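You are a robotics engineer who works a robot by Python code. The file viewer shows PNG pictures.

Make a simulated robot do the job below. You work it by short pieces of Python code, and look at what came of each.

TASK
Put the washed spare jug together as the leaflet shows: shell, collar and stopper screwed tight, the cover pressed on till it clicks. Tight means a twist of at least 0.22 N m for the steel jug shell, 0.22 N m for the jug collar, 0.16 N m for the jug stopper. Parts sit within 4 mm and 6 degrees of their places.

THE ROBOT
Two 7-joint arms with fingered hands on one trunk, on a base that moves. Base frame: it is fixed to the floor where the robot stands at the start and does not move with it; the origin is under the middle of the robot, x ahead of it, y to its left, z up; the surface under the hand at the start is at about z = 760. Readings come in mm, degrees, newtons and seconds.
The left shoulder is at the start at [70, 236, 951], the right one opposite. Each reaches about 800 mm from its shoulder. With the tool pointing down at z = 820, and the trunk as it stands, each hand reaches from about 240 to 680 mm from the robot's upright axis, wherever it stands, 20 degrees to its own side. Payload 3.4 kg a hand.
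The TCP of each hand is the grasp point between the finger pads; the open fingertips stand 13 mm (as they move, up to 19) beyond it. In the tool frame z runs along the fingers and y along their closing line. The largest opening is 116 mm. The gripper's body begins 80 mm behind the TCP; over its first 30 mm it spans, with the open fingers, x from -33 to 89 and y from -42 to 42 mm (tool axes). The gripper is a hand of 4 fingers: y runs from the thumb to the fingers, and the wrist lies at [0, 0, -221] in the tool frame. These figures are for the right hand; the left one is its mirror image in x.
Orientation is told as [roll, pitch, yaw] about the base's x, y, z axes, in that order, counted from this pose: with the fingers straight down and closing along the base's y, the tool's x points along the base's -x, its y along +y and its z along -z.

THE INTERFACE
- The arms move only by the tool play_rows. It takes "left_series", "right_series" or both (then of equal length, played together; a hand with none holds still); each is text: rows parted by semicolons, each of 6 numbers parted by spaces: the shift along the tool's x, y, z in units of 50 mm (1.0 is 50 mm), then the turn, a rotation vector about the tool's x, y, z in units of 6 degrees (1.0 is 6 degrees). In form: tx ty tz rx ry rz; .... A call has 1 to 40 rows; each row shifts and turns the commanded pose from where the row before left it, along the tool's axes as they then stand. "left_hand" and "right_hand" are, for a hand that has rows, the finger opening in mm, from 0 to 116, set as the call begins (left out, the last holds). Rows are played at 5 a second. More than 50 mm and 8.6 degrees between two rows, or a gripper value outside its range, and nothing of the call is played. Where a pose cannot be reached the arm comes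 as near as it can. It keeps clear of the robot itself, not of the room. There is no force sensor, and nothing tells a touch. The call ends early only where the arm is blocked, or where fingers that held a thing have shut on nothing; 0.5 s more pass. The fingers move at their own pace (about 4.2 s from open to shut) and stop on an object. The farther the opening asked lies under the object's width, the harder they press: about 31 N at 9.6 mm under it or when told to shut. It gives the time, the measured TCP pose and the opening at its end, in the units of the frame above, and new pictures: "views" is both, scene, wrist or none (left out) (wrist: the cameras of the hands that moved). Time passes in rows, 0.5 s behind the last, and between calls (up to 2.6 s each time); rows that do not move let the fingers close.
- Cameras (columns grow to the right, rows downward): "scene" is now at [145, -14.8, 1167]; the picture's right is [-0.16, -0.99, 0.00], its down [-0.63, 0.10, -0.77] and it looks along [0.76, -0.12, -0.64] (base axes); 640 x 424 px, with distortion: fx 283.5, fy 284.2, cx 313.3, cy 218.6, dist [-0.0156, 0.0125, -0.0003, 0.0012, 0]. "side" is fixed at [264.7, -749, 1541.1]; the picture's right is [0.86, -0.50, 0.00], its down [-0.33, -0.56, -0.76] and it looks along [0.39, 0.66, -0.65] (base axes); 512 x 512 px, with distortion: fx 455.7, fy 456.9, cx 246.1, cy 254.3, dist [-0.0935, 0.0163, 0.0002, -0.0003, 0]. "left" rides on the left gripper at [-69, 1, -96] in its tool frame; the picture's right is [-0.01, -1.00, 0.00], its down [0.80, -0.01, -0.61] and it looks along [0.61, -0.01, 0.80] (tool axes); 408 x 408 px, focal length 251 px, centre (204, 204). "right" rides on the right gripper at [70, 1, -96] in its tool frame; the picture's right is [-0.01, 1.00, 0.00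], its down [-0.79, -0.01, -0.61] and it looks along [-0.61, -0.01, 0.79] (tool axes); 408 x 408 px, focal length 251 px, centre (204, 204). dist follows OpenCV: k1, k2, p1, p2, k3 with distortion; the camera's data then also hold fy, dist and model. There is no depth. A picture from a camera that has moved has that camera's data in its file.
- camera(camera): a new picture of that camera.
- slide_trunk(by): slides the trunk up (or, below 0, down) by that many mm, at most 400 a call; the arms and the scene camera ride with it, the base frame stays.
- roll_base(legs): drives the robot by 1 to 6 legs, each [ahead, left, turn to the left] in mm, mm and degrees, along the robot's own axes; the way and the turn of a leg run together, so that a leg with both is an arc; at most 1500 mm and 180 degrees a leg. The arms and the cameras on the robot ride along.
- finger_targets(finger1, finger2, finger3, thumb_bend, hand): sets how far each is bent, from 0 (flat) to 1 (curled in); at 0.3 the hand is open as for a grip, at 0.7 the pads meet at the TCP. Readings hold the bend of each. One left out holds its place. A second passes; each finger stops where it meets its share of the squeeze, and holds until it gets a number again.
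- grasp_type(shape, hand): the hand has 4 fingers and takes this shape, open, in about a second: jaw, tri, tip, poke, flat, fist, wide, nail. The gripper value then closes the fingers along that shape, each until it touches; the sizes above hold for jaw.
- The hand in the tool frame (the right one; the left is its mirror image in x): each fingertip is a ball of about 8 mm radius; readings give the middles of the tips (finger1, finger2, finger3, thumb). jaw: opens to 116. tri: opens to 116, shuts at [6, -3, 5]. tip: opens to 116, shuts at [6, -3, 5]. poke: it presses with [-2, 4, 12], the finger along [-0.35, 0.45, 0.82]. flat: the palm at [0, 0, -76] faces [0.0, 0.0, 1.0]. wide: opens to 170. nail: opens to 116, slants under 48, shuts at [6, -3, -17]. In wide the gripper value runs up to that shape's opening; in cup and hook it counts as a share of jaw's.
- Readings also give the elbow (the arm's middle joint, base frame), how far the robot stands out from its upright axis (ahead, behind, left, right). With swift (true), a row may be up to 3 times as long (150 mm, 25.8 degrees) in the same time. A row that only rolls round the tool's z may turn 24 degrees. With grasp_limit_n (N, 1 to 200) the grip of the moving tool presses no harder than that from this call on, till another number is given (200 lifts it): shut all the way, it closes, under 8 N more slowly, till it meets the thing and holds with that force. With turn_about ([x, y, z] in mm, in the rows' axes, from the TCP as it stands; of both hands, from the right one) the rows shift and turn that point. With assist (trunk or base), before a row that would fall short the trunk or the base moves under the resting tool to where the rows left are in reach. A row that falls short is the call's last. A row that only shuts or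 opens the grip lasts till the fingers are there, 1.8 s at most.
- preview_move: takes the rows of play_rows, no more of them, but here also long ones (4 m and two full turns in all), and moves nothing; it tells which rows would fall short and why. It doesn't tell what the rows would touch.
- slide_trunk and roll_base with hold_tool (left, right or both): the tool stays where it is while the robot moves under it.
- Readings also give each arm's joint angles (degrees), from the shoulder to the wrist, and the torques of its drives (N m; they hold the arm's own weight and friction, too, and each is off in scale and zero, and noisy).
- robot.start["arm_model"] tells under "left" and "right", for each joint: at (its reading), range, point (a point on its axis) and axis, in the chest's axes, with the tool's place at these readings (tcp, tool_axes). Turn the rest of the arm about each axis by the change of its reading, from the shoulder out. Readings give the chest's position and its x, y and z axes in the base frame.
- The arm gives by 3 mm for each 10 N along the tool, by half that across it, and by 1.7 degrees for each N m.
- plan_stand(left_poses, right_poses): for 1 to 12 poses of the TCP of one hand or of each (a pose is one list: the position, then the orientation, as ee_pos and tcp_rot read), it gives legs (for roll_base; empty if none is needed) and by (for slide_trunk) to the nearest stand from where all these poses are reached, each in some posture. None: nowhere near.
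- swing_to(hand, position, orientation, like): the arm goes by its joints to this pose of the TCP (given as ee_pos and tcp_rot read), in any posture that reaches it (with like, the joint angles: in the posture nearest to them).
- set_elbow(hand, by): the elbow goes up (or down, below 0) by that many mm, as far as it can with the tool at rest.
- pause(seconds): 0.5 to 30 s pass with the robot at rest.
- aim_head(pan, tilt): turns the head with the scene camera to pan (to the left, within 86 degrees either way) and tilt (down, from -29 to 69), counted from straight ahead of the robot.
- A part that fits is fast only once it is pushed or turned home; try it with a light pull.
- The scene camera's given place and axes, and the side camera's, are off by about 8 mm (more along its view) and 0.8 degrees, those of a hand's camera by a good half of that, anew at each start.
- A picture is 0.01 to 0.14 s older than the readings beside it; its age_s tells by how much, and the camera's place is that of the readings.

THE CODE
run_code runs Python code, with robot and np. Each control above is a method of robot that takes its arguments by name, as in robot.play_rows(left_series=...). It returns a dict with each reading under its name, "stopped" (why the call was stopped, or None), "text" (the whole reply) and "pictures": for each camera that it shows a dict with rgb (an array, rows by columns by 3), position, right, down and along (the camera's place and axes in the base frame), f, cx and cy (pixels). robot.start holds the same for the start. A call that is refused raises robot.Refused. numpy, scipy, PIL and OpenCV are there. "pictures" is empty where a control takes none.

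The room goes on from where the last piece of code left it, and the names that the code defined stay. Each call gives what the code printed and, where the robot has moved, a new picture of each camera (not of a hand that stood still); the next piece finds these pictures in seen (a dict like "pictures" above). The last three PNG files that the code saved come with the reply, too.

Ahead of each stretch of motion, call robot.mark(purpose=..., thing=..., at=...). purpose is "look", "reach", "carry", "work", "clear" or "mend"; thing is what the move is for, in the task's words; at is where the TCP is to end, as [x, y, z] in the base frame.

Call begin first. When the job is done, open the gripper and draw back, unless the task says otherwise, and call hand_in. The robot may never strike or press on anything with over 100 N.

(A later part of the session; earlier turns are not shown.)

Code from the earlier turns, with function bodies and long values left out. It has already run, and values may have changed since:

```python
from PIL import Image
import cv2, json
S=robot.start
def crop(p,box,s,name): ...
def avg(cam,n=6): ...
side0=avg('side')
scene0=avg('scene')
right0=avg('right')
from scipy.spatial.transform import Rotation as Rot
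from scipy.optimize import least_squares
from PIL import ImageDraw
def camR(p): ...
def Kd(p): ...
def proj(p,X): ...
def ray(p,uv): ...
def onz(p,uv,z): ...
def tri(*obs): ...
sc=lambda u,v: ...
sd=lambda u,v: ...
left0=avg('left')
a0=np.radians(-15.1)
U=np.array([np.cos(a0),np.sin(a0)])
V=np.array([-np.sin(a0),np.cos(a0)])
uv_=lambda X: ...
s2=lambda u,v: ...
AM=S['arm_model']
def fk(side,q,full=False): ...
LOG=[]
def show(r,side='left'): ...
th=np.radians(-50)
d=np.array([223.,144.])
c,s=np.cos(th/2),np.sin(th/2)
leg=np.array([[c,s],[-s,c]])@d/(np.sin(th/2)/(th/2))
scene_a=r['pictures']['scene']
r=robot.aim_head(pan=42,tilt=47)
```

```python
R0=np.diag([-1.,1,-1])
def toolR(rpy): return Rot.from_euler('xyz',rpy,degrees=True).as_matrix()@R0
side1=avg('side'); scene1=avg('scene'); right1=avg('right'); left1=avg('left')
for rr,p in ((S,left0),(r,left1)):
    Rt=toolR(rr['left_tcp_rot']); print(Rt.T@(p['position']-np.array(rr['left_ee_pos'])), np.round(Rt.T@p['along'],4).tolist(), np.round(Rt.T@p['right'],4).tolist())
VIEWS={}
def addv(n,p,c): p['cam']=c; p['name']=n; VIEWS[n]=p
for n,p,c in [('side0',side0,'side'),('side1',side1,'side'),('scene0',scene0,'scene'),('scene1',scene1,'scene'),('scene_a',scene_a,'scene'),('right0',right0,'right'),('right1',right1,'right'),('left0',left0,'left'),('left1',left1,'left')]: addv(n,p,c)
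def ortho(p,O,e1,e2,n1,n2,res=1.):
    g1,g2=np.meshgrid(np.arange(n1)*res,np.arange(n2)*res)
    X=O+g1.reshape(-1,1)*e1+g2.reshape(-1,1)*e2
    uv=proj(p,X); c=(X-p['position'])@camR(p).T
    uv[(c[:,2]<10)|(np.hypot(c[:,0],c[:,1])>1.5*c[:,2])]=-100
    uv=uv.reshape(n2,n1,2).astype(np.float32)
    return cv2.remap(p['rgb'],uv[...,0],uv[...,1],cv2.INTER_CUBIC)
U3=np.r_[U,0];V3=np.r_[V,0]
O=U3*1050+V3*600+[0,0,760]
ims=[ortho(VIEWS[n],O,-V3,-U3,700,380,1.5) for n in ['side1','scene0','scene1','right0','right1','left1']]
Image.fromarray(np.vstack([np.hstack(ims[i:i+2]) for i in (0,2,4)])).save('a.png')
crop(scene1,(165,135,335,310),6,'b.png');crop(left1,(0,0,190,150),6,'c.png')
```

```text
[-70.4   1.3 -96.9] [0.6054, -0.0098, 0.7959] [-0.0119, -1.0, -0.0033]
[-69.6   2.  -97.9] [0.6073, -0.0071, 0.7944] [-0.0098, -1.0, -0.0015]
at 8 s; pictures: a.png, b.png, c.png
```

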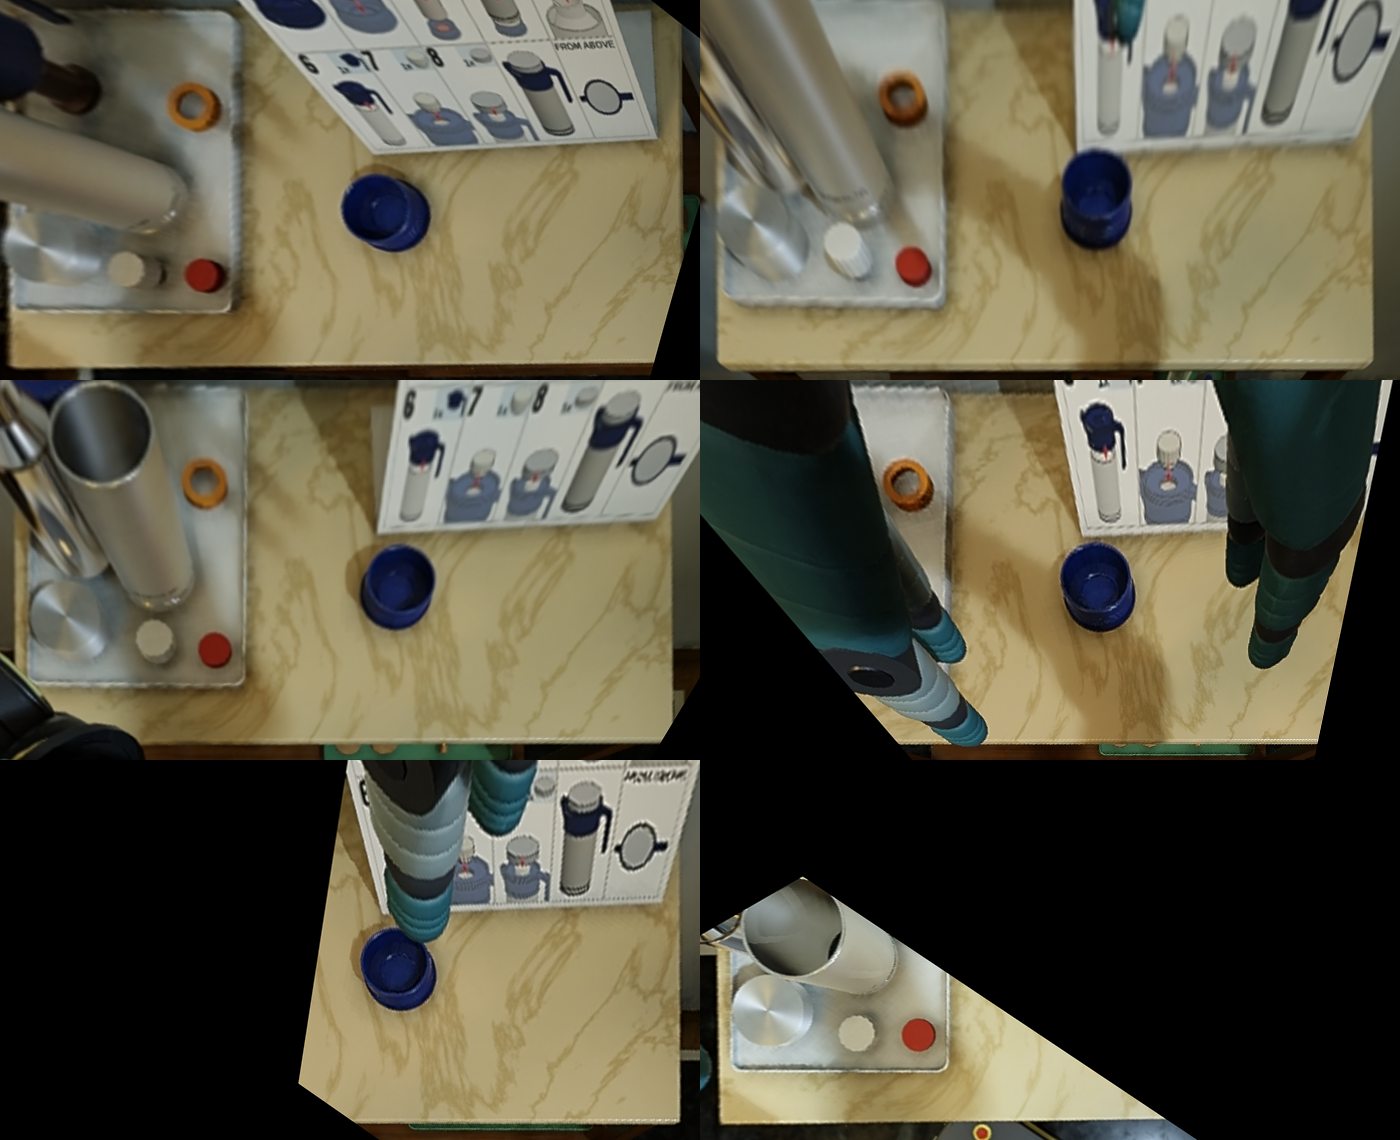

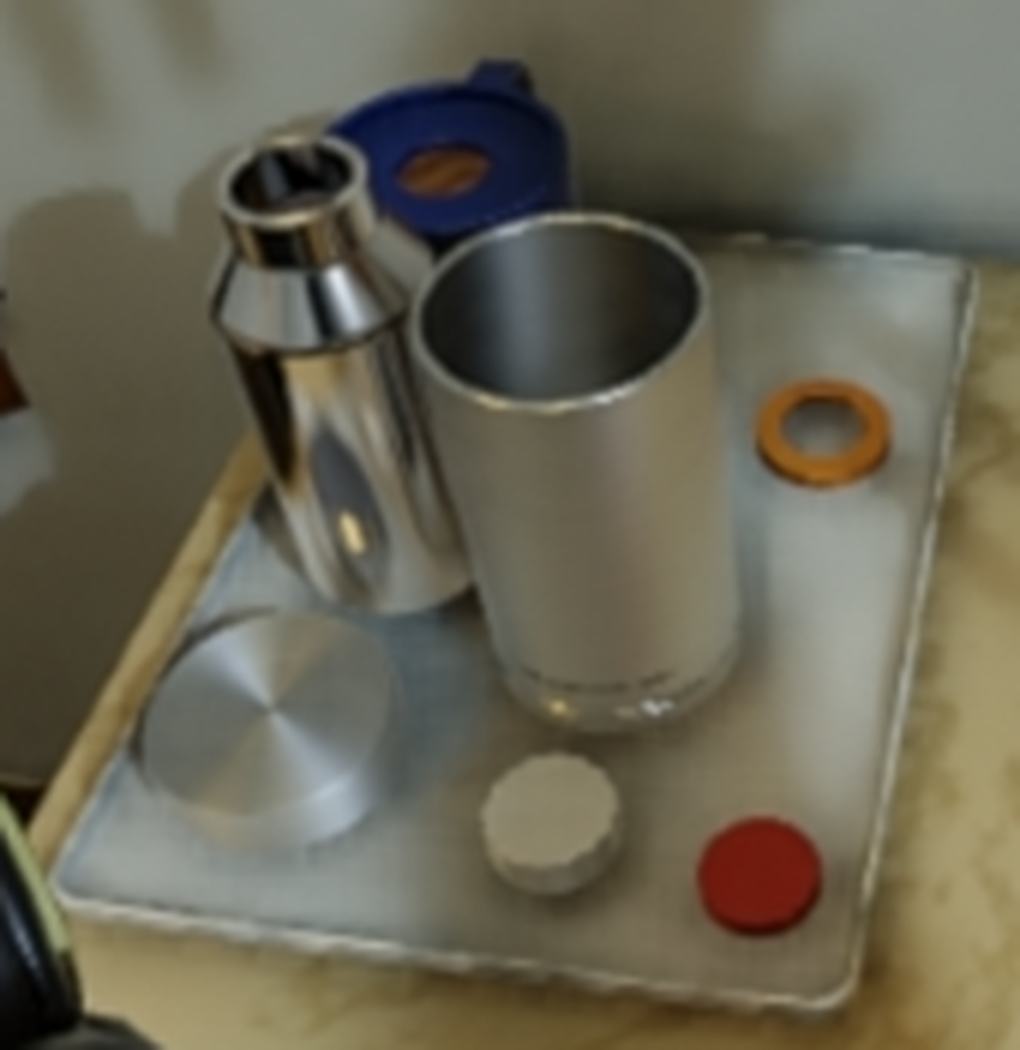

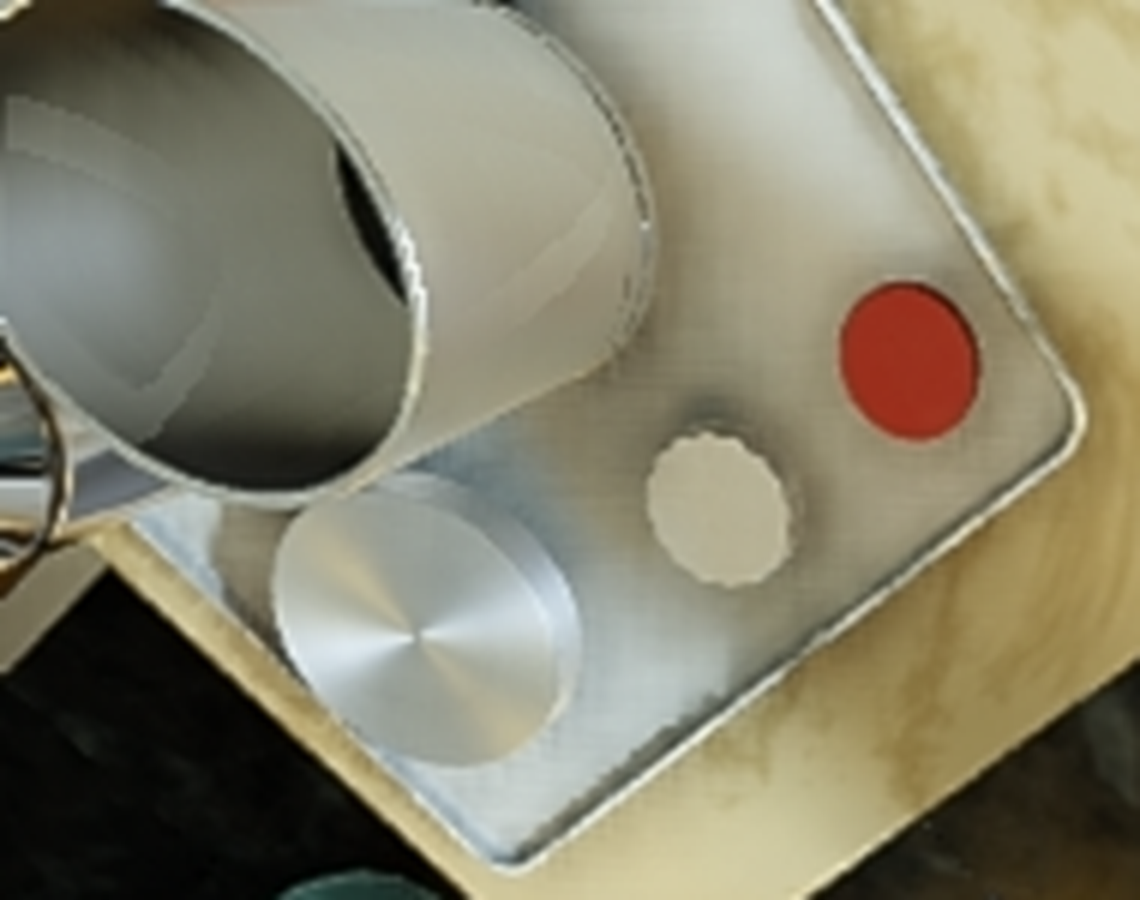

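```python
for L,Rr in ((left0,right0),(left1,right1)):
    print(camR(L)@(Rr['position']-L['position']), np.round(Rot.from_matrix(camR(L)@camR(Rr).T).as_rotvec(degrees=True),2).tolist())
COR={c:np.zeros(6) for c in ['side','scene','left','right']}
def cc(p,cor=None):
    cor=COR[p['cam']] if cor is None else cor
    R=camR(p); q=dict(p); q['position']=p['position']+R.T@cor[:3]
    R2=Rot.from_rotvec(np.radians(cor[3:])).as_matrix()@R
    q['right'],q['down'],q['along']=R2; return q
ZT=[760.]
def hp(im,s1=1.2,s2=7):
    g=np.log(im.astype(np.float32)+12); g=0.6*g[...,2]+0.4*g[...,1]
    return cv2.GaussianBlur(g,(0,0),s1)-cv2.GaussianBlur(g,(0,0),s2)
def marble(im):
    h=cv2.cvtColor(im,cv2.COLOR_RGB2HSV)
    m=(h[...,0]>13)&(h[...,0]<36)&(h[...,1]>45)&(h[...,2]>60)
    return m
RES=1.5
def tabview(p):
    O=U3*1010+V3*560+[0,0,ZT[0]]
    im=ortho(cc(p),O,-V3,-U3,640,330,RES); m=marble(im)
    m[:int((1010-565)/RES),:int((560-215)/RES)]=False
    m=cv2.erode(m.astype(np.uint8),np.ones((9,9),np.uint8)).astype(np.float32)
    g=np.log(im.astype(np.float32)+12); g=0.6*g[...,2]+0.4*g[...,1]
    f=lambda s:cv2.GaussianBlur(g*m,(0,0),s)/(cv2.GaussianBlur(m,(0,0),s)+1e-4)
    return (f(1.0)-f(6))*m,m,O
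def subpk(c):
    _,mx,_,(x,y)=cv2.minMaxLoc(c)
    if x<1 or y<1 or x>c.shape[1]-2 or y>c.shape[0]-2: return None
    g=np.array([c[y,x+1]-c[y,x-1],c[y+1,x]-c[y-1,x]])/2
    hxy=(c[y+1,x+1]+c[y-1,x-1]-c[y+1,x-1]-c[y-1,x+1])/4
    Hh=np.array([[c[y,x+1]+c[y,x-1]-2*mx,hxy],[hxy,c[y+1,x]+c[y-1,x]-2*mx]])
    if np.linalg.eigvalsh(Hh).max()>-0.012: return None
    return np.array([x,y])-np.linalg.solve(Hh,g),mx
def match(A,mA,B,mB,w=18,sr=10,step=18,thr=0.6):
    out=[]
    for y in range(w+sr,A.shape[0]-w-sr,step):
        for x in range(w+sr,A.shape[1]-w-sr,step):
            if mA[y-w:y+w+1,x-w:x+w+1].mean()<.95 or mB[y-w:y+w+1,x-w:x+w+1].mean()<.95: continue
            c=cv2.matchTemplate(B[y-w-sr:y+w+sr+1,x-w-sr:x+w+sr+1],A[y-w:y+w+1,x-w:x+w+1],cv2.TM_CCOEFF_NORMED)
            s=subpk(c)
            if s is None or s[1]<thr: continue
            out.append((np.array([x,y],float),np.array([x,y])+s[0]-sr))
    return out
MT={}
def tabmatch(pairs,sr=10):
    T={n:tabview(VIEWS[n]) for n in set(sum(map(list,pairs),[]))}
    for a,b in pairs:
        ms=match(T[a][0],T[a][1],T[b][0],T[b][1],sr=sr); O=T[a][2]
        if len(ms)<3: continue
        W=lambda q:O-V3*q[0]*RES-U3*q[1]*RES
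        MT[(a,b,'t')]=(proj(cc(VIEWS[a]),[W(m[0]) for m in ms]),proj(cc(VIEWS[b]),[W(m[1]) for m in ms]))
        dd=np.array([m[1]-m[0] for m in ms])*RES
        print(a,b,len(ms),np.median(dd,0),dd.std(0))
import itertools
names=['side1','scene0','scene1','scene_a','right0','right1','left1']
tabmatch(list(itertools.combinations(names,2)))
LO=np.array([945.2,-210.8,1023.4]); e2=np.array([797.1,-179.1,764.7])-LO; e1=np.array([713.3,-591.6,764.7])-[797.1,-179.1,764.7]
e1/=np.linalg.norm(e1); e2-=e1*(e1@e2); e2/=np.linalg.norm(e2); LE1,LE2=e1,e2
def leafview(p):
    im=ortho(cc(p),LO-15*LE1-15*LE2,LE1,LE2,300,220,1.5)
    h=cv2.cvtColor(im,cv2.COLOR_RGB2HSV)
    bad=((h[...,0]>65)&(h[...,0]<104)&(h[...,1]>45))|(im.sum(2)==0)
    bad=cv2.morphologyEx(bad.astype(np.uint8),cv2.MORPH_OPEN,np.ones((5,5),np.uint8))
    m=1-cv2.dilate(bad,np.ones((9,9),np.uint8))
    return hp(im).astype(np.float32),m.astype(np.float32),im
def leafmatch(pairs,sr=10):
    T={n:leafview(VIEWS[n]) for n in set(sum(map(list,pairs),[]))}
    for a,b in pairs:
        ms=match(T[a][0],T[a][1],T[b][0],T[b][1],sr=sr,thr=.8,step=24)
        if len(ms)<3: continue
        W=lambda q:LO+(q[0]*1.5-15)*LE1+(q[1]*1.5-15)*LE2
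        MT[(a,b,'l')]=(proj(cc(VIEWS[a]),[W(m[0]) for m in ms]),proj(cc(VIEWS[b]),[W(m[1]) for m in ms]))
        dd=np.array([m[1]-m[0] for m in ms])*1.5
        print('leaf',a,b,len(ms),np.median(dd,0),dd.std(0))
leafmatch(list(itertools.combinations(names[:-1],2)))
Image.fromarray(ortho(scene1,LO-15*LE1-15*LE2,LE1,LE2,1500,1100,.3)).save('a.png')
```

```text
[390.3  26.5  69.1] [0.05, 108.52, -142.26]
[391.2  27.   70.7] [0.1, 108.57, -142.19]
side1 scene0 96 [-3.7 -0.1] [3.6 1.8]
side1 scene1 122 [-5.  -2.2] [3.3 1.8]
side1 scene_a 112 [ 1.7 -7.3] [2.8 1.2]
side1 right0 73 [ 4.5 -0.4] [4.1 2.2]
side1 right1 103 [ 4.6 -0. ] [2.1 2.4]
side1 left1 8 [ 8.  -4.6] [0.4 0.5]
scene0 scene1 122 [-1.6 -2.1] [0.6 0.8]
scene0 scene_a 111 [ 4.9 -7.4] [1.  1.1]
scene0 right0 98 [6.3 0.9] [1.7 1.8]
scene0 right1 94 [8.6 0.1] [0.9 0.9]
scene0 left1 7 [ 5.1 -1.8] [0.4 0.4]
scene1 scene_a 137 [ 6.2 -5.1] [0.7 0.7]
scene1 right0 91 [7.8 3. ] [1.8 1.7]
scene1 right1 104 [9.8 2.1] [0.6 0.9]
scene1 left1 10 [ 7.6 -0.3] [0.4 0.3]
scene_a right0 91 [1.8 7.9] [2.3 2.9]
scene_a right1 101 [3.2 7.1] [0.6 1.6]
scene_a left1 6 [1.8 4.5] [0.4 0.5]
right0 right1 60 [ 2.3 -1.2] [0.9 0.7]
right0 left1 10 [-1.4 -1.8] [0.8 0.3]
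right1 left1 3 [-0.6 -0.8] [0.3 0.2]
leaf side1 scene0 24 [-0.4  2.5] [1.2 1. ]
leaf side1 scene1 73 [-1.5  2.4] [1.3 1.1]
leaf side1 scene_a 72 [ 3.6 -1.8] [1.7 1.3]
leaf side1 right0 14 [7.7 5.1] [0.9 0.7]
leaf side1 right1 21 [7.7 4.9] [0.6 0.6]
leaf scene0 scene1 24 [-1.4 -0.5] [0.3 0.3]
leaf scene0 scene_a 24 [ 3.6 -4.7] [0.4 0.3]
leaf scene0 right1 6 [9.1 2.8] [0.3 0.4]
leaf scene1 scene_a 76 [ 5.2 -4. ] [0.5 0.3]
leaf scene1 right0 14 [8.4 3.6] [0.4 0.5]
leaf scene1 right1 23 [10.6  2.7] [0.2 0.3]
leaf scene_a right0 15 [2.9 7.7] [0.3 0.4]
leaf scene_a right1 23 [6.1 6.9] [0.6 0.6]
at 8 s; pictures: a.png
```

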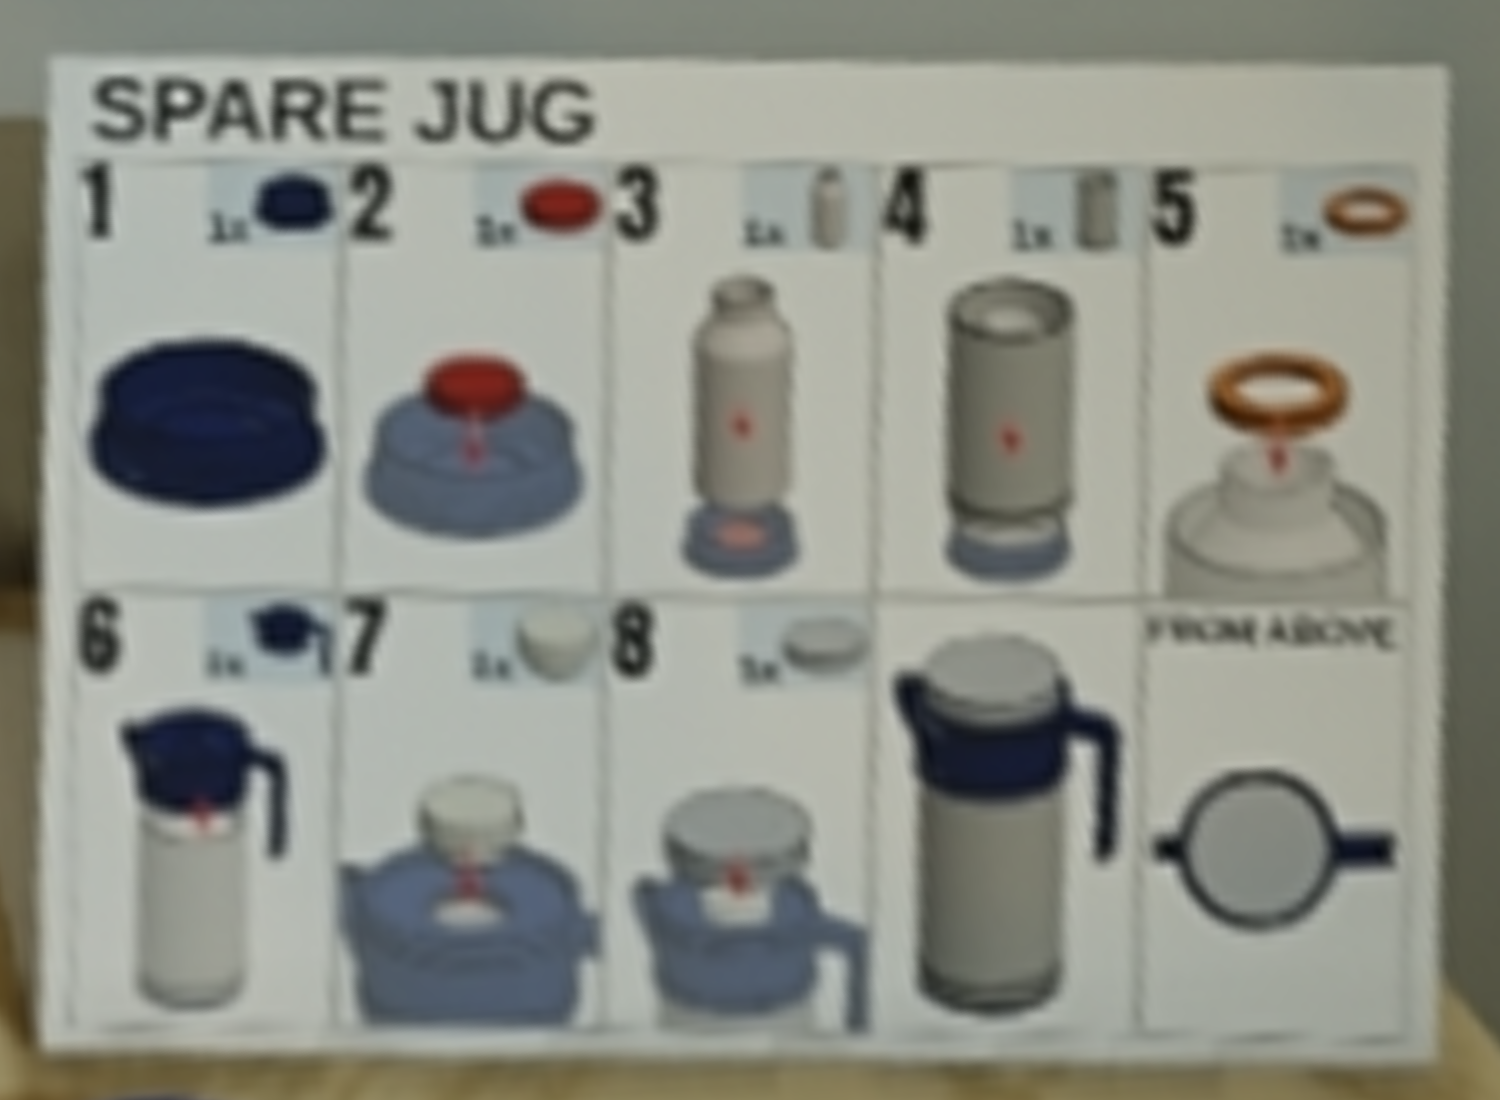

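```python
PV={}
def cc(p,cor=None):
    cor=COR[p['cam']]+PV.get(p.get('name'),0) if cor is None else cor
    R=camR(p); q=dict(p); q['position']=p['position']+R.T@cor[:3]
    R2=Rot.from_rotvec(np.radians(cor[3:])).as_matrix()@R
    q['right'],q['down'],q['along']=R2; return q
def rays(p,uv):
    K,d=Kd(p); n=cv2.undistortPoints(np.array(uv,float).reshape(-1,1,2),K,d).reshape(-1,2)
    v=np.c_[n,np.ones(len(n))]@camR(p); return v/np.linalg.norm(v,axis=1)[:,None]
CAMS=['side','scene','left','right']
PRI={'side':[6,6,9,.6,.6,.6],'scene':[6,6,9,.6,.6,.6],'left':[3.5,3.5,5,.4,.4,.4],'right':[3.5,3.5,5,.4,.4,.4]}
KNOWN=[]  # (view, uv, X, sigma px)
FREE=[]   # ([(view,uv)...], z or None)
def BA():
    global LO,LE1,LE2
    vs=sorted({n for k in MT for n in k[:2] if VIEWS[n]['cam']!='side'})
    Ln=np.cross(LE1,LE2)
    def unpack(x):
        cor={c:x[6*i:6*i+6] for i,c in enumerate(CAMS)}
        pv={n:x[28+6*i:34+6*i] for i,n in enumerate(vs)}
        return cor,pv
    used={n for k in MT for n in k[:2]}|{k[0] for k in KNOWN}|{o[0] for f in FREE for o in f[0]}
    def res(x):
        cor,pv=unpack(x); Q={n:cc(VIEWS[n],cor[VIEWS[n]['cam']]+pv.get(n,0)) for n in used}
        out=[]; n_=Ln+x[26]*.01*LE1+x[27]*.01*LE2
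        for (a,b,t),(ua,ub) in MT.items():
            n,o=(np.array([0,0,1.]),np.array([0,0,x[24]])) if t=='t' else (n_,LO+Ln*x[25])
            Xs=[];sg=0
            for q,u in ((Q[a],ua),(Q[b],ub)):
                v=rays(q,u); dd=((o-q['position'])@n)/(v@n); Xs.append(q['position']+v*dd[:,None]); sg=sg+(np.linalg.norm(VIEWS[q['name']]['position']-Xs[-1].mean(0))/q['f'])**2
            sg=SG.setdefault((a,b,t),float(np.sqrt(sg)))
            e=(Xs[0]-Xs[1])/(sg*.3)
            out.append((e/(1+e*e/1.5)**.25).ravel())
        for n,u,X,s in KNOWN: out.append(((proj(Q[n],X)-u)/s).ravel())
        for obs,z in FREE:
            X,_=tri(*[(Q[n],u) for n,u in obs])
            for n,u in obs: out.append((proj(Q[n],X)[0]-u)/.4)
            if z is not None: out.append([(X[2]-z)/2])
        for c in CAMS: out.append(cor[c]/PRI[c])
        for n in vs: out.append(pv[n]/np.array([.6,.6,.6,.08,.08,.08]))
        out.append([(x[24]-760)/5])
        return np.concatenate(out)
    SG={}
    x0=np.r_[np.concatenate([COR[c] for c in CAMS]),ZT[0],0,0,0,np.concatenate([PV.get(n,np.zeros(6)) for n in vs])]
    def jac(x):
        f=res(x); J=np.empty((len(f),len(x)))
        for i in range(len(x)):
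            y=x.copy(); y[i]+=1e-3; J[:,i]=(res(y)-f)/1e-3
        return J
    s=least_squares(res,x0,jac=jac,method='lm',max_nfev=8)
    cor,pv=unpack(s.x); COR.update(cor); PV.update(pv); ZT[0]=s.x[24]
    sd_=np.sqrt(np.diag(np.linalg.inv(s.jac.T@s.jac)))
    n_=Ln+s.x[26]*.01*LE1+s.x[27]*.01*LE2; n_/=np.linalg.norm(n_); LO=LO+Ln*s.x[25]
    LE1=LE1-n_*(LE1@n_); LE1/=np.linalg.norm(LE1); LE2=np.cross(n_,LE1)
    for i,c in enumerate(CAMS): print(c,np.round(cor[c],2).tolist(),'+-',np.round(sd_[6*i:6*i+6],2).tolist())
    print('zt',round(ZT[0],2),round(sd_[24],2),'rms',np.sqrt(np.mean(s.fun**2)).round(3))
    for n in vs: print(' ',n,np.round(pv[n],2).tolist())
import time;t=time.time();BA();print(time.time()-t)
import io,contextlib
with contextlib.redirect_stdout(io.StringIO()):
    tabmatch(list(itertools.combinations(names,2)),sr=4); leafmatch(list(itertools.combinations(names[:-1],2)),sr=4)
BA()
```

```text
side [3.99, 1.7, 7.42, 0.2, 0.04, 0.05] +- [1.96, 1.87, 2.65, 0.03, 0.12, 0.11]
scene [3.66, 2.7, -4.82, -0.08, 0.01, 0.31] +- [0.83, 1.87, 1.71, 0.06, 0.13, 0.11]
left [0.02, 0.43, 1.36, 0.15, 0.16, -0.13] +- [2.79, 2.7, 3.09, 0.28, 0.25, 0.24]
right [0.62, -1.36, -4.2, 0.32, -0.19, 0.53] +- [0.95, 1.59, 1.95, 0.07, 0.12, 0.13]
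zt 757.91 2.38 rms 0.304
  left1 [0.0, 0.01, 0.02, 0.01, 0.01, -0.01]
  right0 [-0.24, 0.14, -0.5, -0.03, 0.04, -0.01]
  right1 [0.26, -0.17, 0.44, 0.04, -0.05, 0.03]
  scene0 [0.18, -0.43, 0.23, 0.01, 0.0, -0.02]
  scene1 [-0.24, 0.66, 0.15, 0.01, -0.0, 0.04]
  scene_a [0.1, -0.19, -0.4, 0.02, 0.02, -0.01]
1.7890934944152832
side [3.07, 1.61, 6.41, 0.2, -0.05, 0.02] +- [1.93, 1.87, 2.64, 0.03, 0.12, 0.1]
scene [3.52, 2.28, -5.05, -0.08, -0.03, 0.27] +- [0.82, 1.87, 1.72, 0.06, 0.13, 0.11]
left [-0.22, 0.29, 1.53, 0.11, 0.13, -0.1] +- [2.79, 2.73, 3.18, 0.28, 0.25, 0.25]
right [0.25, -0.91, -4.37, 0.31, -0.18, 0.47] +- [0.94, 1.6, 1.96, 0.07, 0.12, 0.13]
zt 757.89 2.38 rms 0.252
  left1 [-0.01, 0.01, 0.02, 0.0, 0.01, -0.0]
  right0 [-0.27, 0.1, -0.48, -0.03, 0.04, -0.0]
  right1 [0.28, -0.13, 0.41, 0.04, -0.05, 0.02]
  scene0 [0.02, -0.3, 0.25, 0.01, -0.01, -0.01]
  scene1 [-0.13, 0.54, 0.16, -0.0, 0.0, 0.03]
  scene_a [0.15, -0.21, -0.43, 0.03, 0.02, -0.02]
at 8 s; pictures: none, as the robot has not moved
```

```python
from scipy.ndimage import map_coordinates
def circ(c,r,n=72,a0=0,a1=360):
    t=np.radians(np.linspace(a0,a1,n,endpoint=False)); return np.c_[c[0]+r*np.cos(t),c[1]+r*np.sin(t),np.full(n,c[2])]
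def overlay(p,circs,box=None,s=None,size=600,pad=10,pts=None,n=48):
    q=cc(p); UV=[proj(q,circ(c[:3],c[3],n)) for c in circs]
    if box is None:
        A=np.vstack(UV); m=(A.min(0)+A.max(0))/2; h=(A.max(0)-A.min(0)).max()/2+pad
        h=int(h); box=(int(m[0])-h,int(m[1])-h,int(m[0])+h,int(m[1])+h)
    s=size/(box[2]-box[0])
    im=Image.fromarray(p['rgb']).crop(box); im=im.resize((size,int(round(im.height*s))),Image.BICUBIC); d=ImageDraw.Draw(im)
    cols=['lime','yellow','cyan','magenta','white','red']
    for i,uv in enumerate(UV+([] if pts is None else [proj(q,pts)])):
        for u,v in uv:
            x,y=(u+.5-box[0])*s,(v+.5-box[1])*s; d.ellipse([x-1.2,y-1.2,x+1.2,y+1.2],fill=cols[i%6])
    return im
def sheet(ims,name,cols=3):
    w=max(i.width for i in ims);h=max(i.height for i in ims); rows=(len(ims)+cols-1)//cols
    S_=Image.new('RGB',(w*min(cols,len(ims)),h*rows))
    for k,i in enumerate(ims): S_.paste(i,(w*(k%cols),h*(k//cols)))
    S_.save(name)
def fitc(obs,init,fixz=None,fixr=None):
    # obs: [(view, pixel points)] on one horizontal circle
    def res(x):
        z=x[2] if fixz is None else fixz; r=x[3] if fixr is None else fixr; o=[]
        for p,uv in obs:
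            q=cc(p); v=rays(q,uv); dd=(z-q['position'][2])/v[:,2]; X=q['position']+v*dd[:,None]
            o.append((np.hypot(*(X[:,:2]-x[:2]).T)-r)/(np.linalg.norm(q['position']-init[:3])/q['f']))
        o.append((x-init)*1e-4); return np.concatenate(o)
    init=np.array(init,float); s=least_squares(res,init,loss='soft_l1',f_scale=.4)
    x=s.x.copy()
    if fixz is not None:x[2]=fixz
    if fixr is not None:x[3]=fixr
    return x,round(float(np.sqrt(np.mean(s.fun**2))),2)
def px(box0,s): return lambda *a:np.array(a,float).reshape(-1,2)/s+np.array(box0)-.5
s1=px((165,135),6); l1=px((0,0),6); s0=px((90,75),6); d0=px((175,115),6)
F={}
F['pad']=fitc([(scene1,s1(698,872,762,817,822,866)),(left1,l1(838,352,917,440,860,410,965,415)),(scene0,s0(760,810,835,760,889,795)),(side0,d0(222,776,277,740,333,776))],[681,98,775,24])
F['stopper']=fitc([(scene1,s1(482,815,555,752,619,805,548,867)),(left1,l1(647,497,708,431,791,520,728,588)),(scene0,s0(538,748,618,696,682,724,600,774)),(side0,d0(187,634,243,598,299,632,243,668))],[705,175,795,25])
F['cover']=fitc([(scene1,s1(143,735,290,613,393,690,245,815)),(left1,l1(272,600,375,502,552,660,460,768)),(side0,d0(152,485,255,423))],[769,288,795,50])
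F['shell']=fitc([(scene1,s1(412,322,580,210,712,295,545,414,455,250,665,372)),(left1,l1(428,320,275,503,100,438,330,105,380,458)),(scene0,s0(468,236,630,166,764,198,580,268)),(side0,d0(353,287,480,227,607,287,480,349))],[817,151,953,54])
F['liner']=fitc([(scene1,s1(219,188,300,136,368,175,285,223)),(scene0,s0(296,132,375,97,437,110,360,142)),(side0,d0(424,123,484,94,543,121,484,150))],[878,249,975,26])
F['ring']=fitc([(scene1,s1(757,432,826,379,891,428,822,476)),(scene0,s0(893,503,965,465,1031,492,960,530)),(side0,d0(715,666,787,621,860,666,787,707))],[925,50,775,33])
F['collar']=fitc([(scene1,s1(330,128,440,82,567,150,530,100)),(side0,d0(608,243,726,186,843,243,726,298))],[1001,220,900,54])
b0=px((315,165),14);bd=px((255,280),14);br=px((165,190),12)
F['base']=fitc([(scene0,b0(148,310,420,165,710,325,420,475)),(side0,bd(147,345,445,125,760,370,450,580)),(right0,br(133,500,430,288,743,510,440,735))],[697,-184,790,49])
for k,v in F.items(): print(k,*v, uv_(v[0][:3]))
G={k:v[0] for k,v in F.items()}
zt=ZT[0]
C=[G[k] for k in G]
sheet([overlay(scene1,C[:-1],size=750,n=30),overlay(side1,C[:-1],size=750,n=30)],'a.png')
b=G['base'];C2=[b,[b[0],b[1],zt,53]]
sheet([overlay(p,C2,size=500) for p in (scene0,scene1,side1,right0,right1,scene_a)],'b.png')
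b=G['shell'];l=G['liner'];C2=[b,[b[0],b[1],zt+4,b[3]],l,[l[0],l[1],zt+4,43],[l[0],l[1],l[2]-55,43]]
sheet([overlay(p,C2,size=700) for p in (scene0,scene1,side1,left1)],'c.png',2)
```

```text
pad [686.1  96.3 772.9  24.4] 0.11 [637.3 271.7 772.9]
stopper [710.4 174.6 793.7  26.1] 0.31 [640.4 353.6 793.7]
cover [774.8 290.9 791.2  50. ] 0.32 [672.3 482.7 791.2]
shell [819.8 149.4 953.1  54.6] 0.53 [752.6 357.7 953.1]
liner [879.7 246.4 974.5  27.6] 0.65 [785.2 467.  974.5]
ring [928.2  47.8 773.7  33.7] 0.3 [883.7 287.9 773.7]
collar [999.8 214.2 897.3  57.6] 0.24 [909.5 467.3 897.3]
base [ 703.8 -186.6  790.1   49.5] 0.23 [728.2   3.2 790.1]
at 8 s; pictures: a.png, b.png, c.png
```

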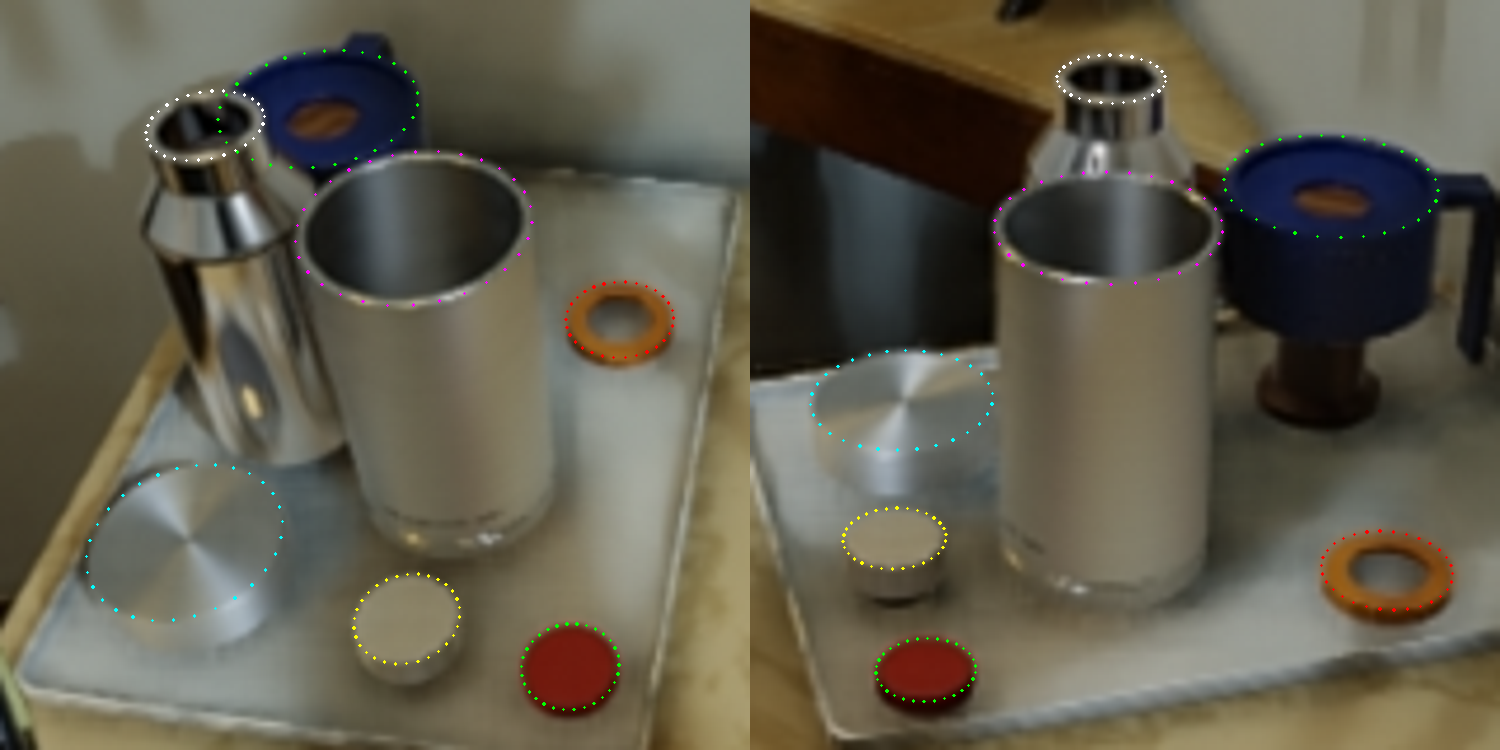

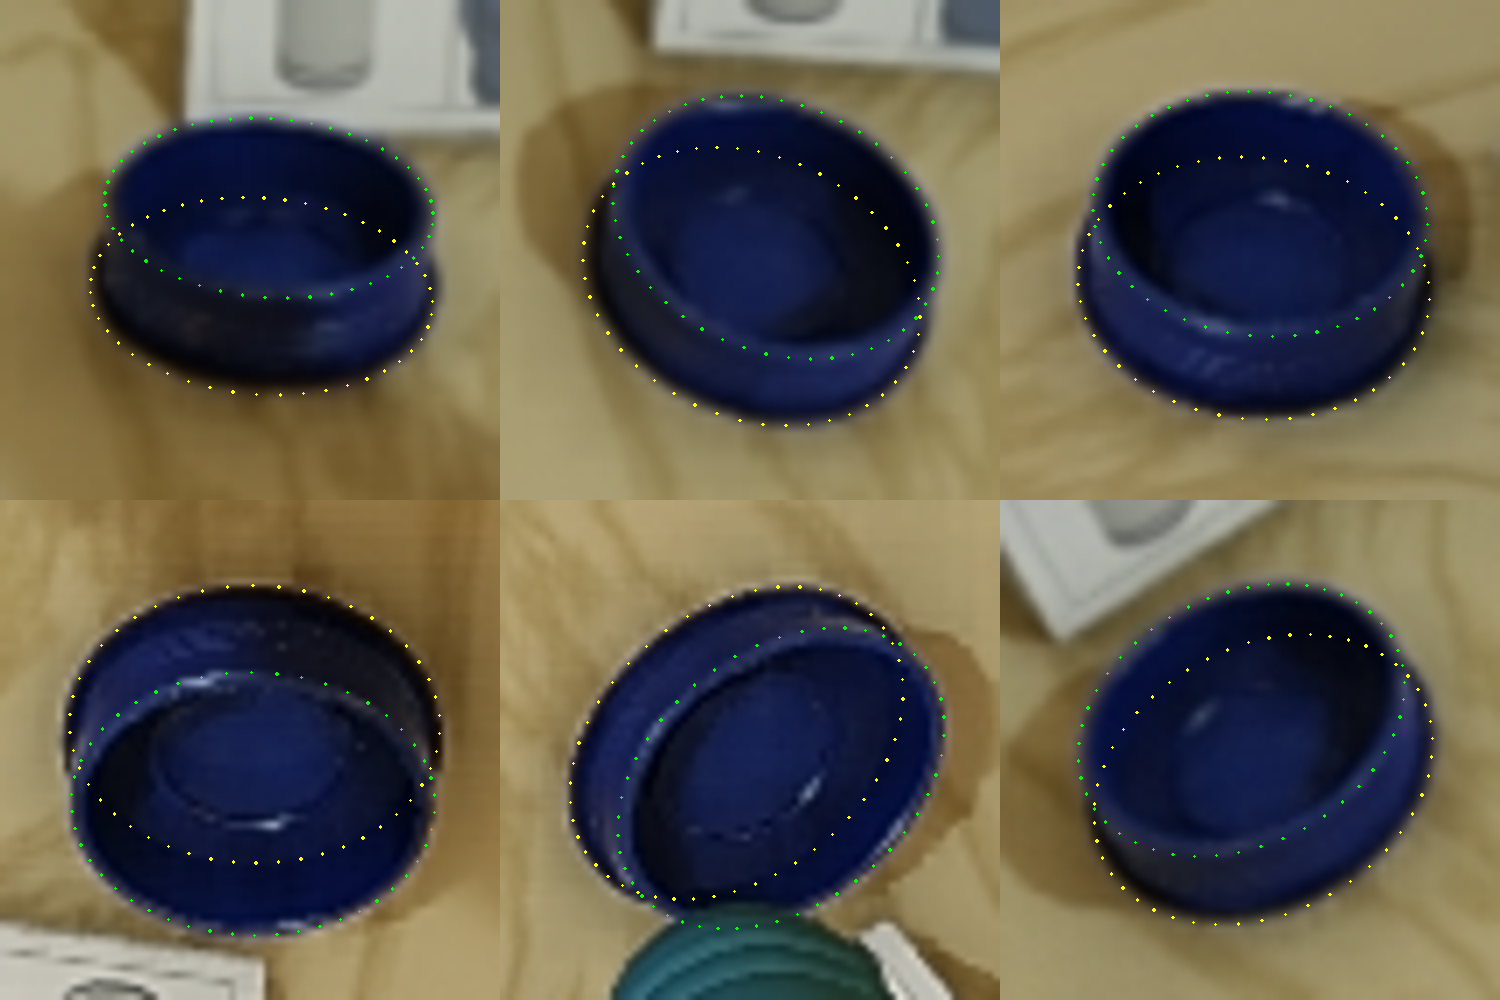

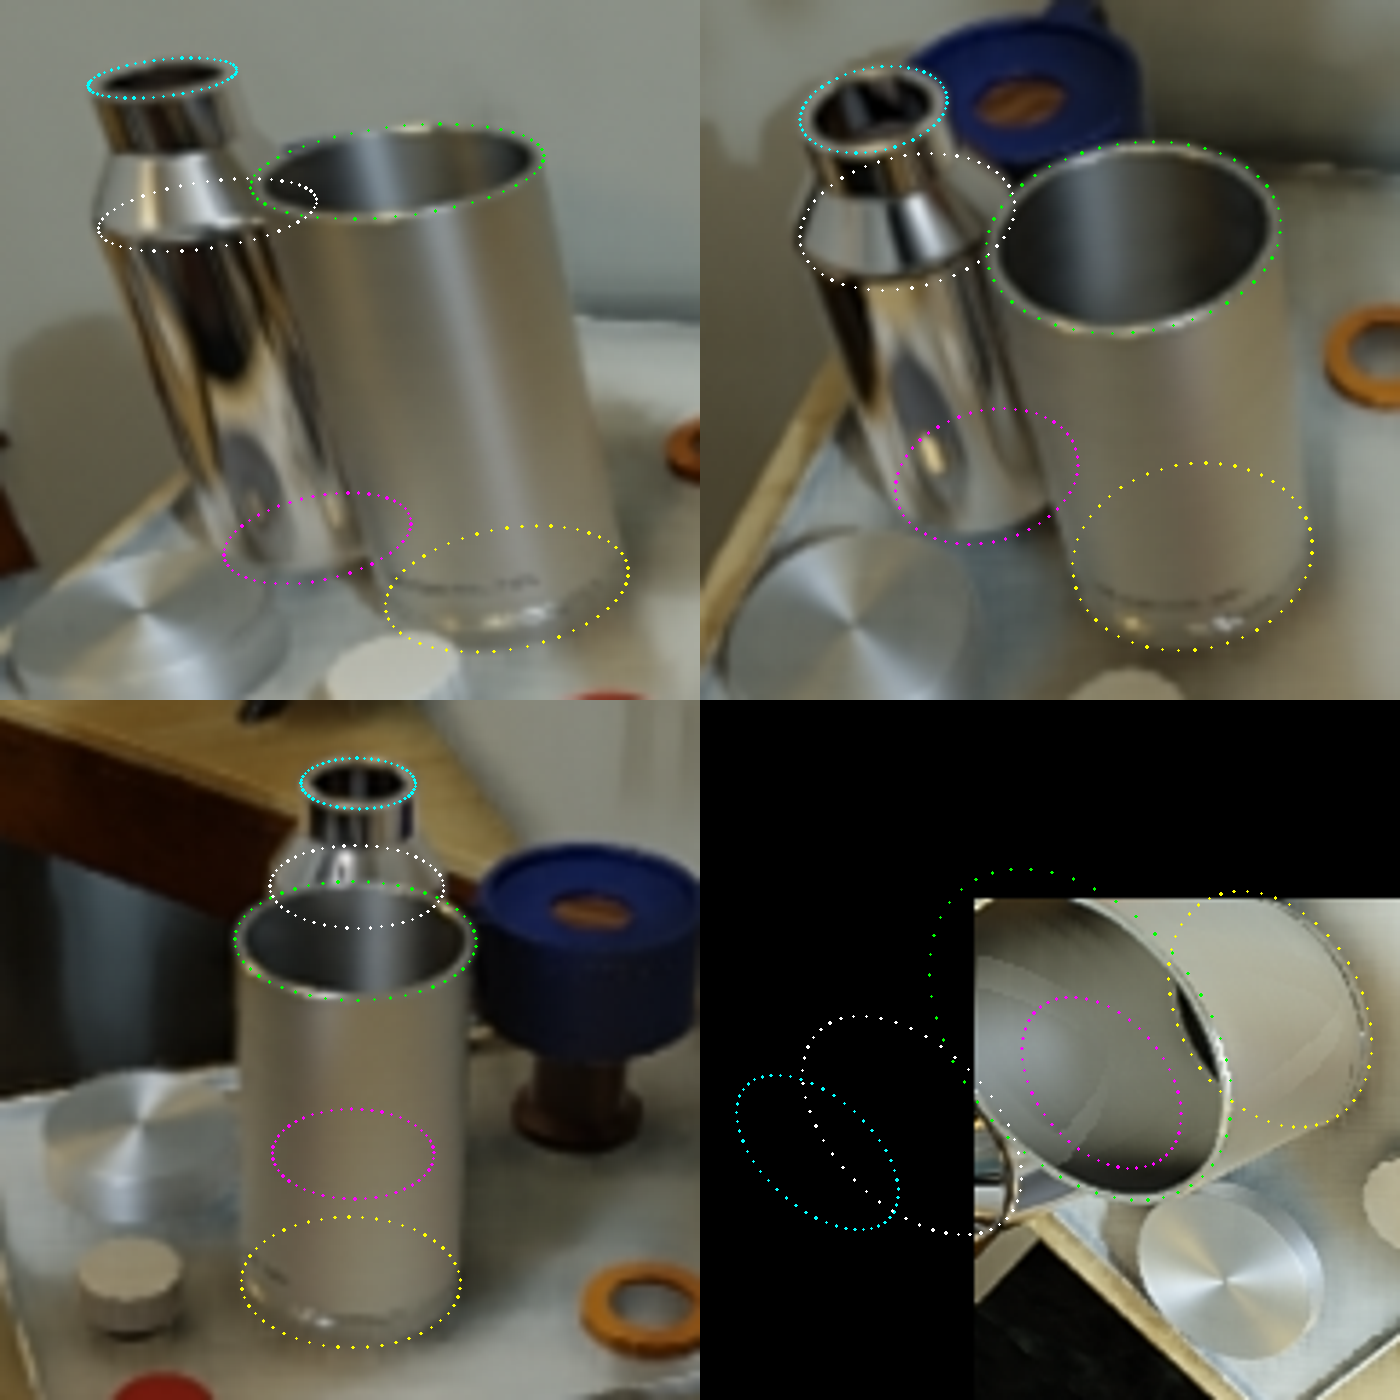

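```python
from scipy.spatial.transform import Slerp
CMD={s:[np.array(r[s+'_ee_pos'],float),toolR(r[s+'_tcp_rot'])] for s in ('left','right')}
def Ryaw(y): return toolR([0,0,y])
def yaw_of(R): return Rot.from_matrix(R@R0).as_euler('xyz',degrees=True)[2]
def smooth(P,rad):
    P=[np.array(p,float) for p in P]; out=[P[0]]
    for i in range(1,len(P)-1):
        a,b,c=P[i-1],P[i],P[i+1]; la,lc=np.linalg.norm(a-b),np.linalg.norm(c-b)
        rr=rad[i-1] if np.ndim(rad) else rad
        p0=b+(a-b)/la*min(rr,la*(.5 if i>1 else .95)); p1=b+(c-b)/lc*min(rr,lc*(.5 if i<len(P)-2 else .95))
        out+=[(1-t)**2*p0+2*t*(1-t)*b+t*t*p1 for t in np.linspace(0,1,15)]
    out.append(P[-1]); return np.array(out)
def prof(n,ease=.25):
    t=(np.arange(n)+.5)/n; v=np.minimum(1,np.minimum(t,1-t)/ease*.85+.15) if ease>0 else np.ones(n)
    return np.cumsum(v)/v.sum()
def plan(way,yaw=None,dyaw=None,R1=None,side='left',step=42,rstep=8.2,rad=50,turn=(0,1),ease=.25,nmin=1,start=None):
    p0,Ra=CMD[side] if start is None else start
    P=smooth([p0]+list(way),rad); sl=np.r_[0,np.cumsum(np.linalg.norm(np.diff(P,axis=0),axis=1))]
    y0=yaw_of(Ra)
    if R1 is None:
        if dyaw is None: dyaw=0 if yaw is None else (yaw-y0+180)%360-180
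        lev=Slerp([0,1],Rot.from_matrix([Ra,Ryaw(y0)]))
        Rf=lambda f:Rot.from_euler('z',dyaw*f,degrees=True).as_matrix()@lev(f).as_matrix(); ang=abs(dyaw)
    else:
        sp=Slerp([0,1],Rot.from_matrix([Ra,R1])); Rf=lambda f:sp(f).as_matrix(); ang=np.degrees(Rot.from_matrix(Ra.T@R1).magnitude())
    for n in range(nmin,200):
        s=prof(n,ease); f=np.clip((s-turn[0])/(turn[1]-turn[0]),0,1)
        if np.diff(np.r_[0,s]).max()*sl[-1]<=step and np.diff(np.r_[0,f]).max()*ang<=rstep: break
    return [(np.array([np.interp(a*sl[-1],sl,P[:,k]) for k in range(3)]),Rf(b)) for a,b in zip(s,f)]
def rows(poses,side='left'):
    p,R=CMD[side]; out=[]
    for q,Q in poses:
        out.append(np.r_[R.T@(q-p)/50,Rot.from_matrix(R.T@Q).as_rotvec(degrees=True)/6]); p,R=q,Q
    return '; '.join(' '.join('%.5f'%v for v in o) for o in out)
def preview(poses,side='left'):
    print(len(poses),'rows;',robot.preview_move(**{side+'_series':rows(poses,side)})['text'])
def play(poses,side='left',hand=None,free=True,quiet=False,**kw):
    global r
    a={side+'_series':rows(poses,side)}
    if hand is not None: a[side+'_hand']=hand
    r=robot.play_rows(**a,**kw); LOG.append({k:v for k,v in r.items() if k!='pictures'})
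    pm,Rm=np.array(r[side+'_ee_pos']),toolR(r[side+'_tcp_rot']); p,R=poses[-1]
    e=pm-p; er=Rot.from_matrix(Rm@R.T).as_rotvec(degrees=True)
    if not quiet: show(r,side); print(' meas-cmd',e,np.round(er,2).tolist())
    if r['stopped']: print('STOPPED',r['stopped']); CMD[side]=[pm,Rm]
    elif free: CMD[side]=[p+.35*e,Rot.from_rotvec(np.radians(er)*.35).as_matrix()@R]
    else: CMD[side]=[p,R]
    return r
def hold(n=1,side='left'): return [(CMD[side][0].copy(),CMD[side][1].copy())]*n
def shot(cam,name,n=4):
    p=avg(cam,n); addv(name,p,cam); p['r']=LOG[-1]; return p
ps=plan([[684,92,900]],yaw=75); preview(ps)
```

```text
20 rows; every row is in reach
left fingertips at the last pose, as now bent (base frame): [[625.0, 129.0, 896.0], [615.0, 92.0, 896.0], [742.0, 58.0, 896.0], [752.0, 94.0, 896.0]]
at 8 s; pictures: scene, side
```

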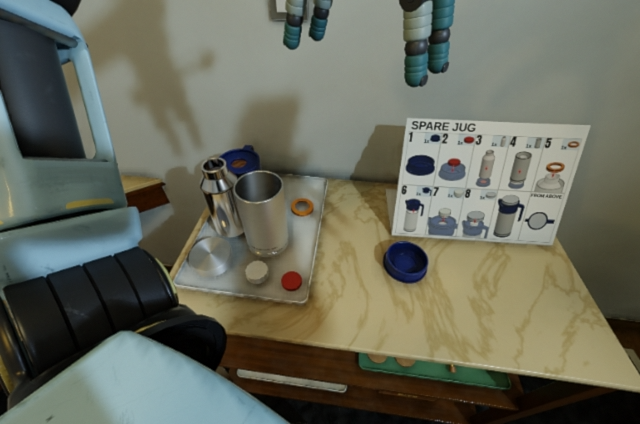

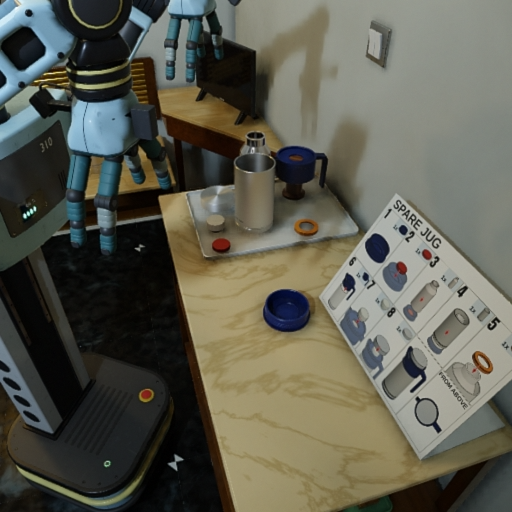

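```python
robot.mark(purpose='reach',thing='red pad',at=[686,96,784])
play(plan([[662,68,1020]],yaw=25,ease=.15),hand=52)
left2=shot('left','left2'); scene2=shot('scene','scene2'); side2=shot('side','side2')
play(plan([[686,96,900],[686,96,830]],yaw=75,turn=(0,.8)))
left3=shot('left','left3'); scene3=shot('scene','scene3'); side3=shot('side','side3')
print(r['left_fingertips'],r['left_bend'])
sheet([Image.fromarray(p['rgb']).resize((750,750),Image.BICUBIC) for p in (left2,left3)],'a.png')
```

```text
t 11.0 stop None pos [661.9, 68.6, 1020.5] rot [0.0, 0.2, 24.8] open 51.9 
 q [144.3, 78.9, -127.2, 131.3, -72.2, 96.0, 34.3] tau [6.65, -5.98, 5.26, -1.17, 0.05, 0.0, 0.04] elbow [680.8, 369.8, 1201.7] chest [221.7, 141.7, 1151.0]
 meas-cmd [-0.1  0.6  0.5] [-0.08, 0.18, -0.2]
t 13.5 stop None pos [686.2, 97.0, 831.4] rot [0.1, 0.1, 75.0] open 51.9 
 q [108.3, 86.7, -128.8, 130.2, -102.8, 73.6, 79.3] tau [5.21, -2.09, 5.18, 0.96, -0.11, -0.05, 0.0] elbow [680.3, 386.1, 1141.8] chest [221.9, 142.0, 1149.0]
 meas-cmd [0.2 1.  1.4] [-0.07, 0.12, -0.0]
[[-19.5, 34.5, 3.6], [19.1, 32.7, 3.9], [19.2, -33.7, 3.5], [-19.5, -33.4, 4.3]] [0.52, 0.52, 0.52, 0.52]
at 13 s; pictures: scene, left, side, a.png
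```

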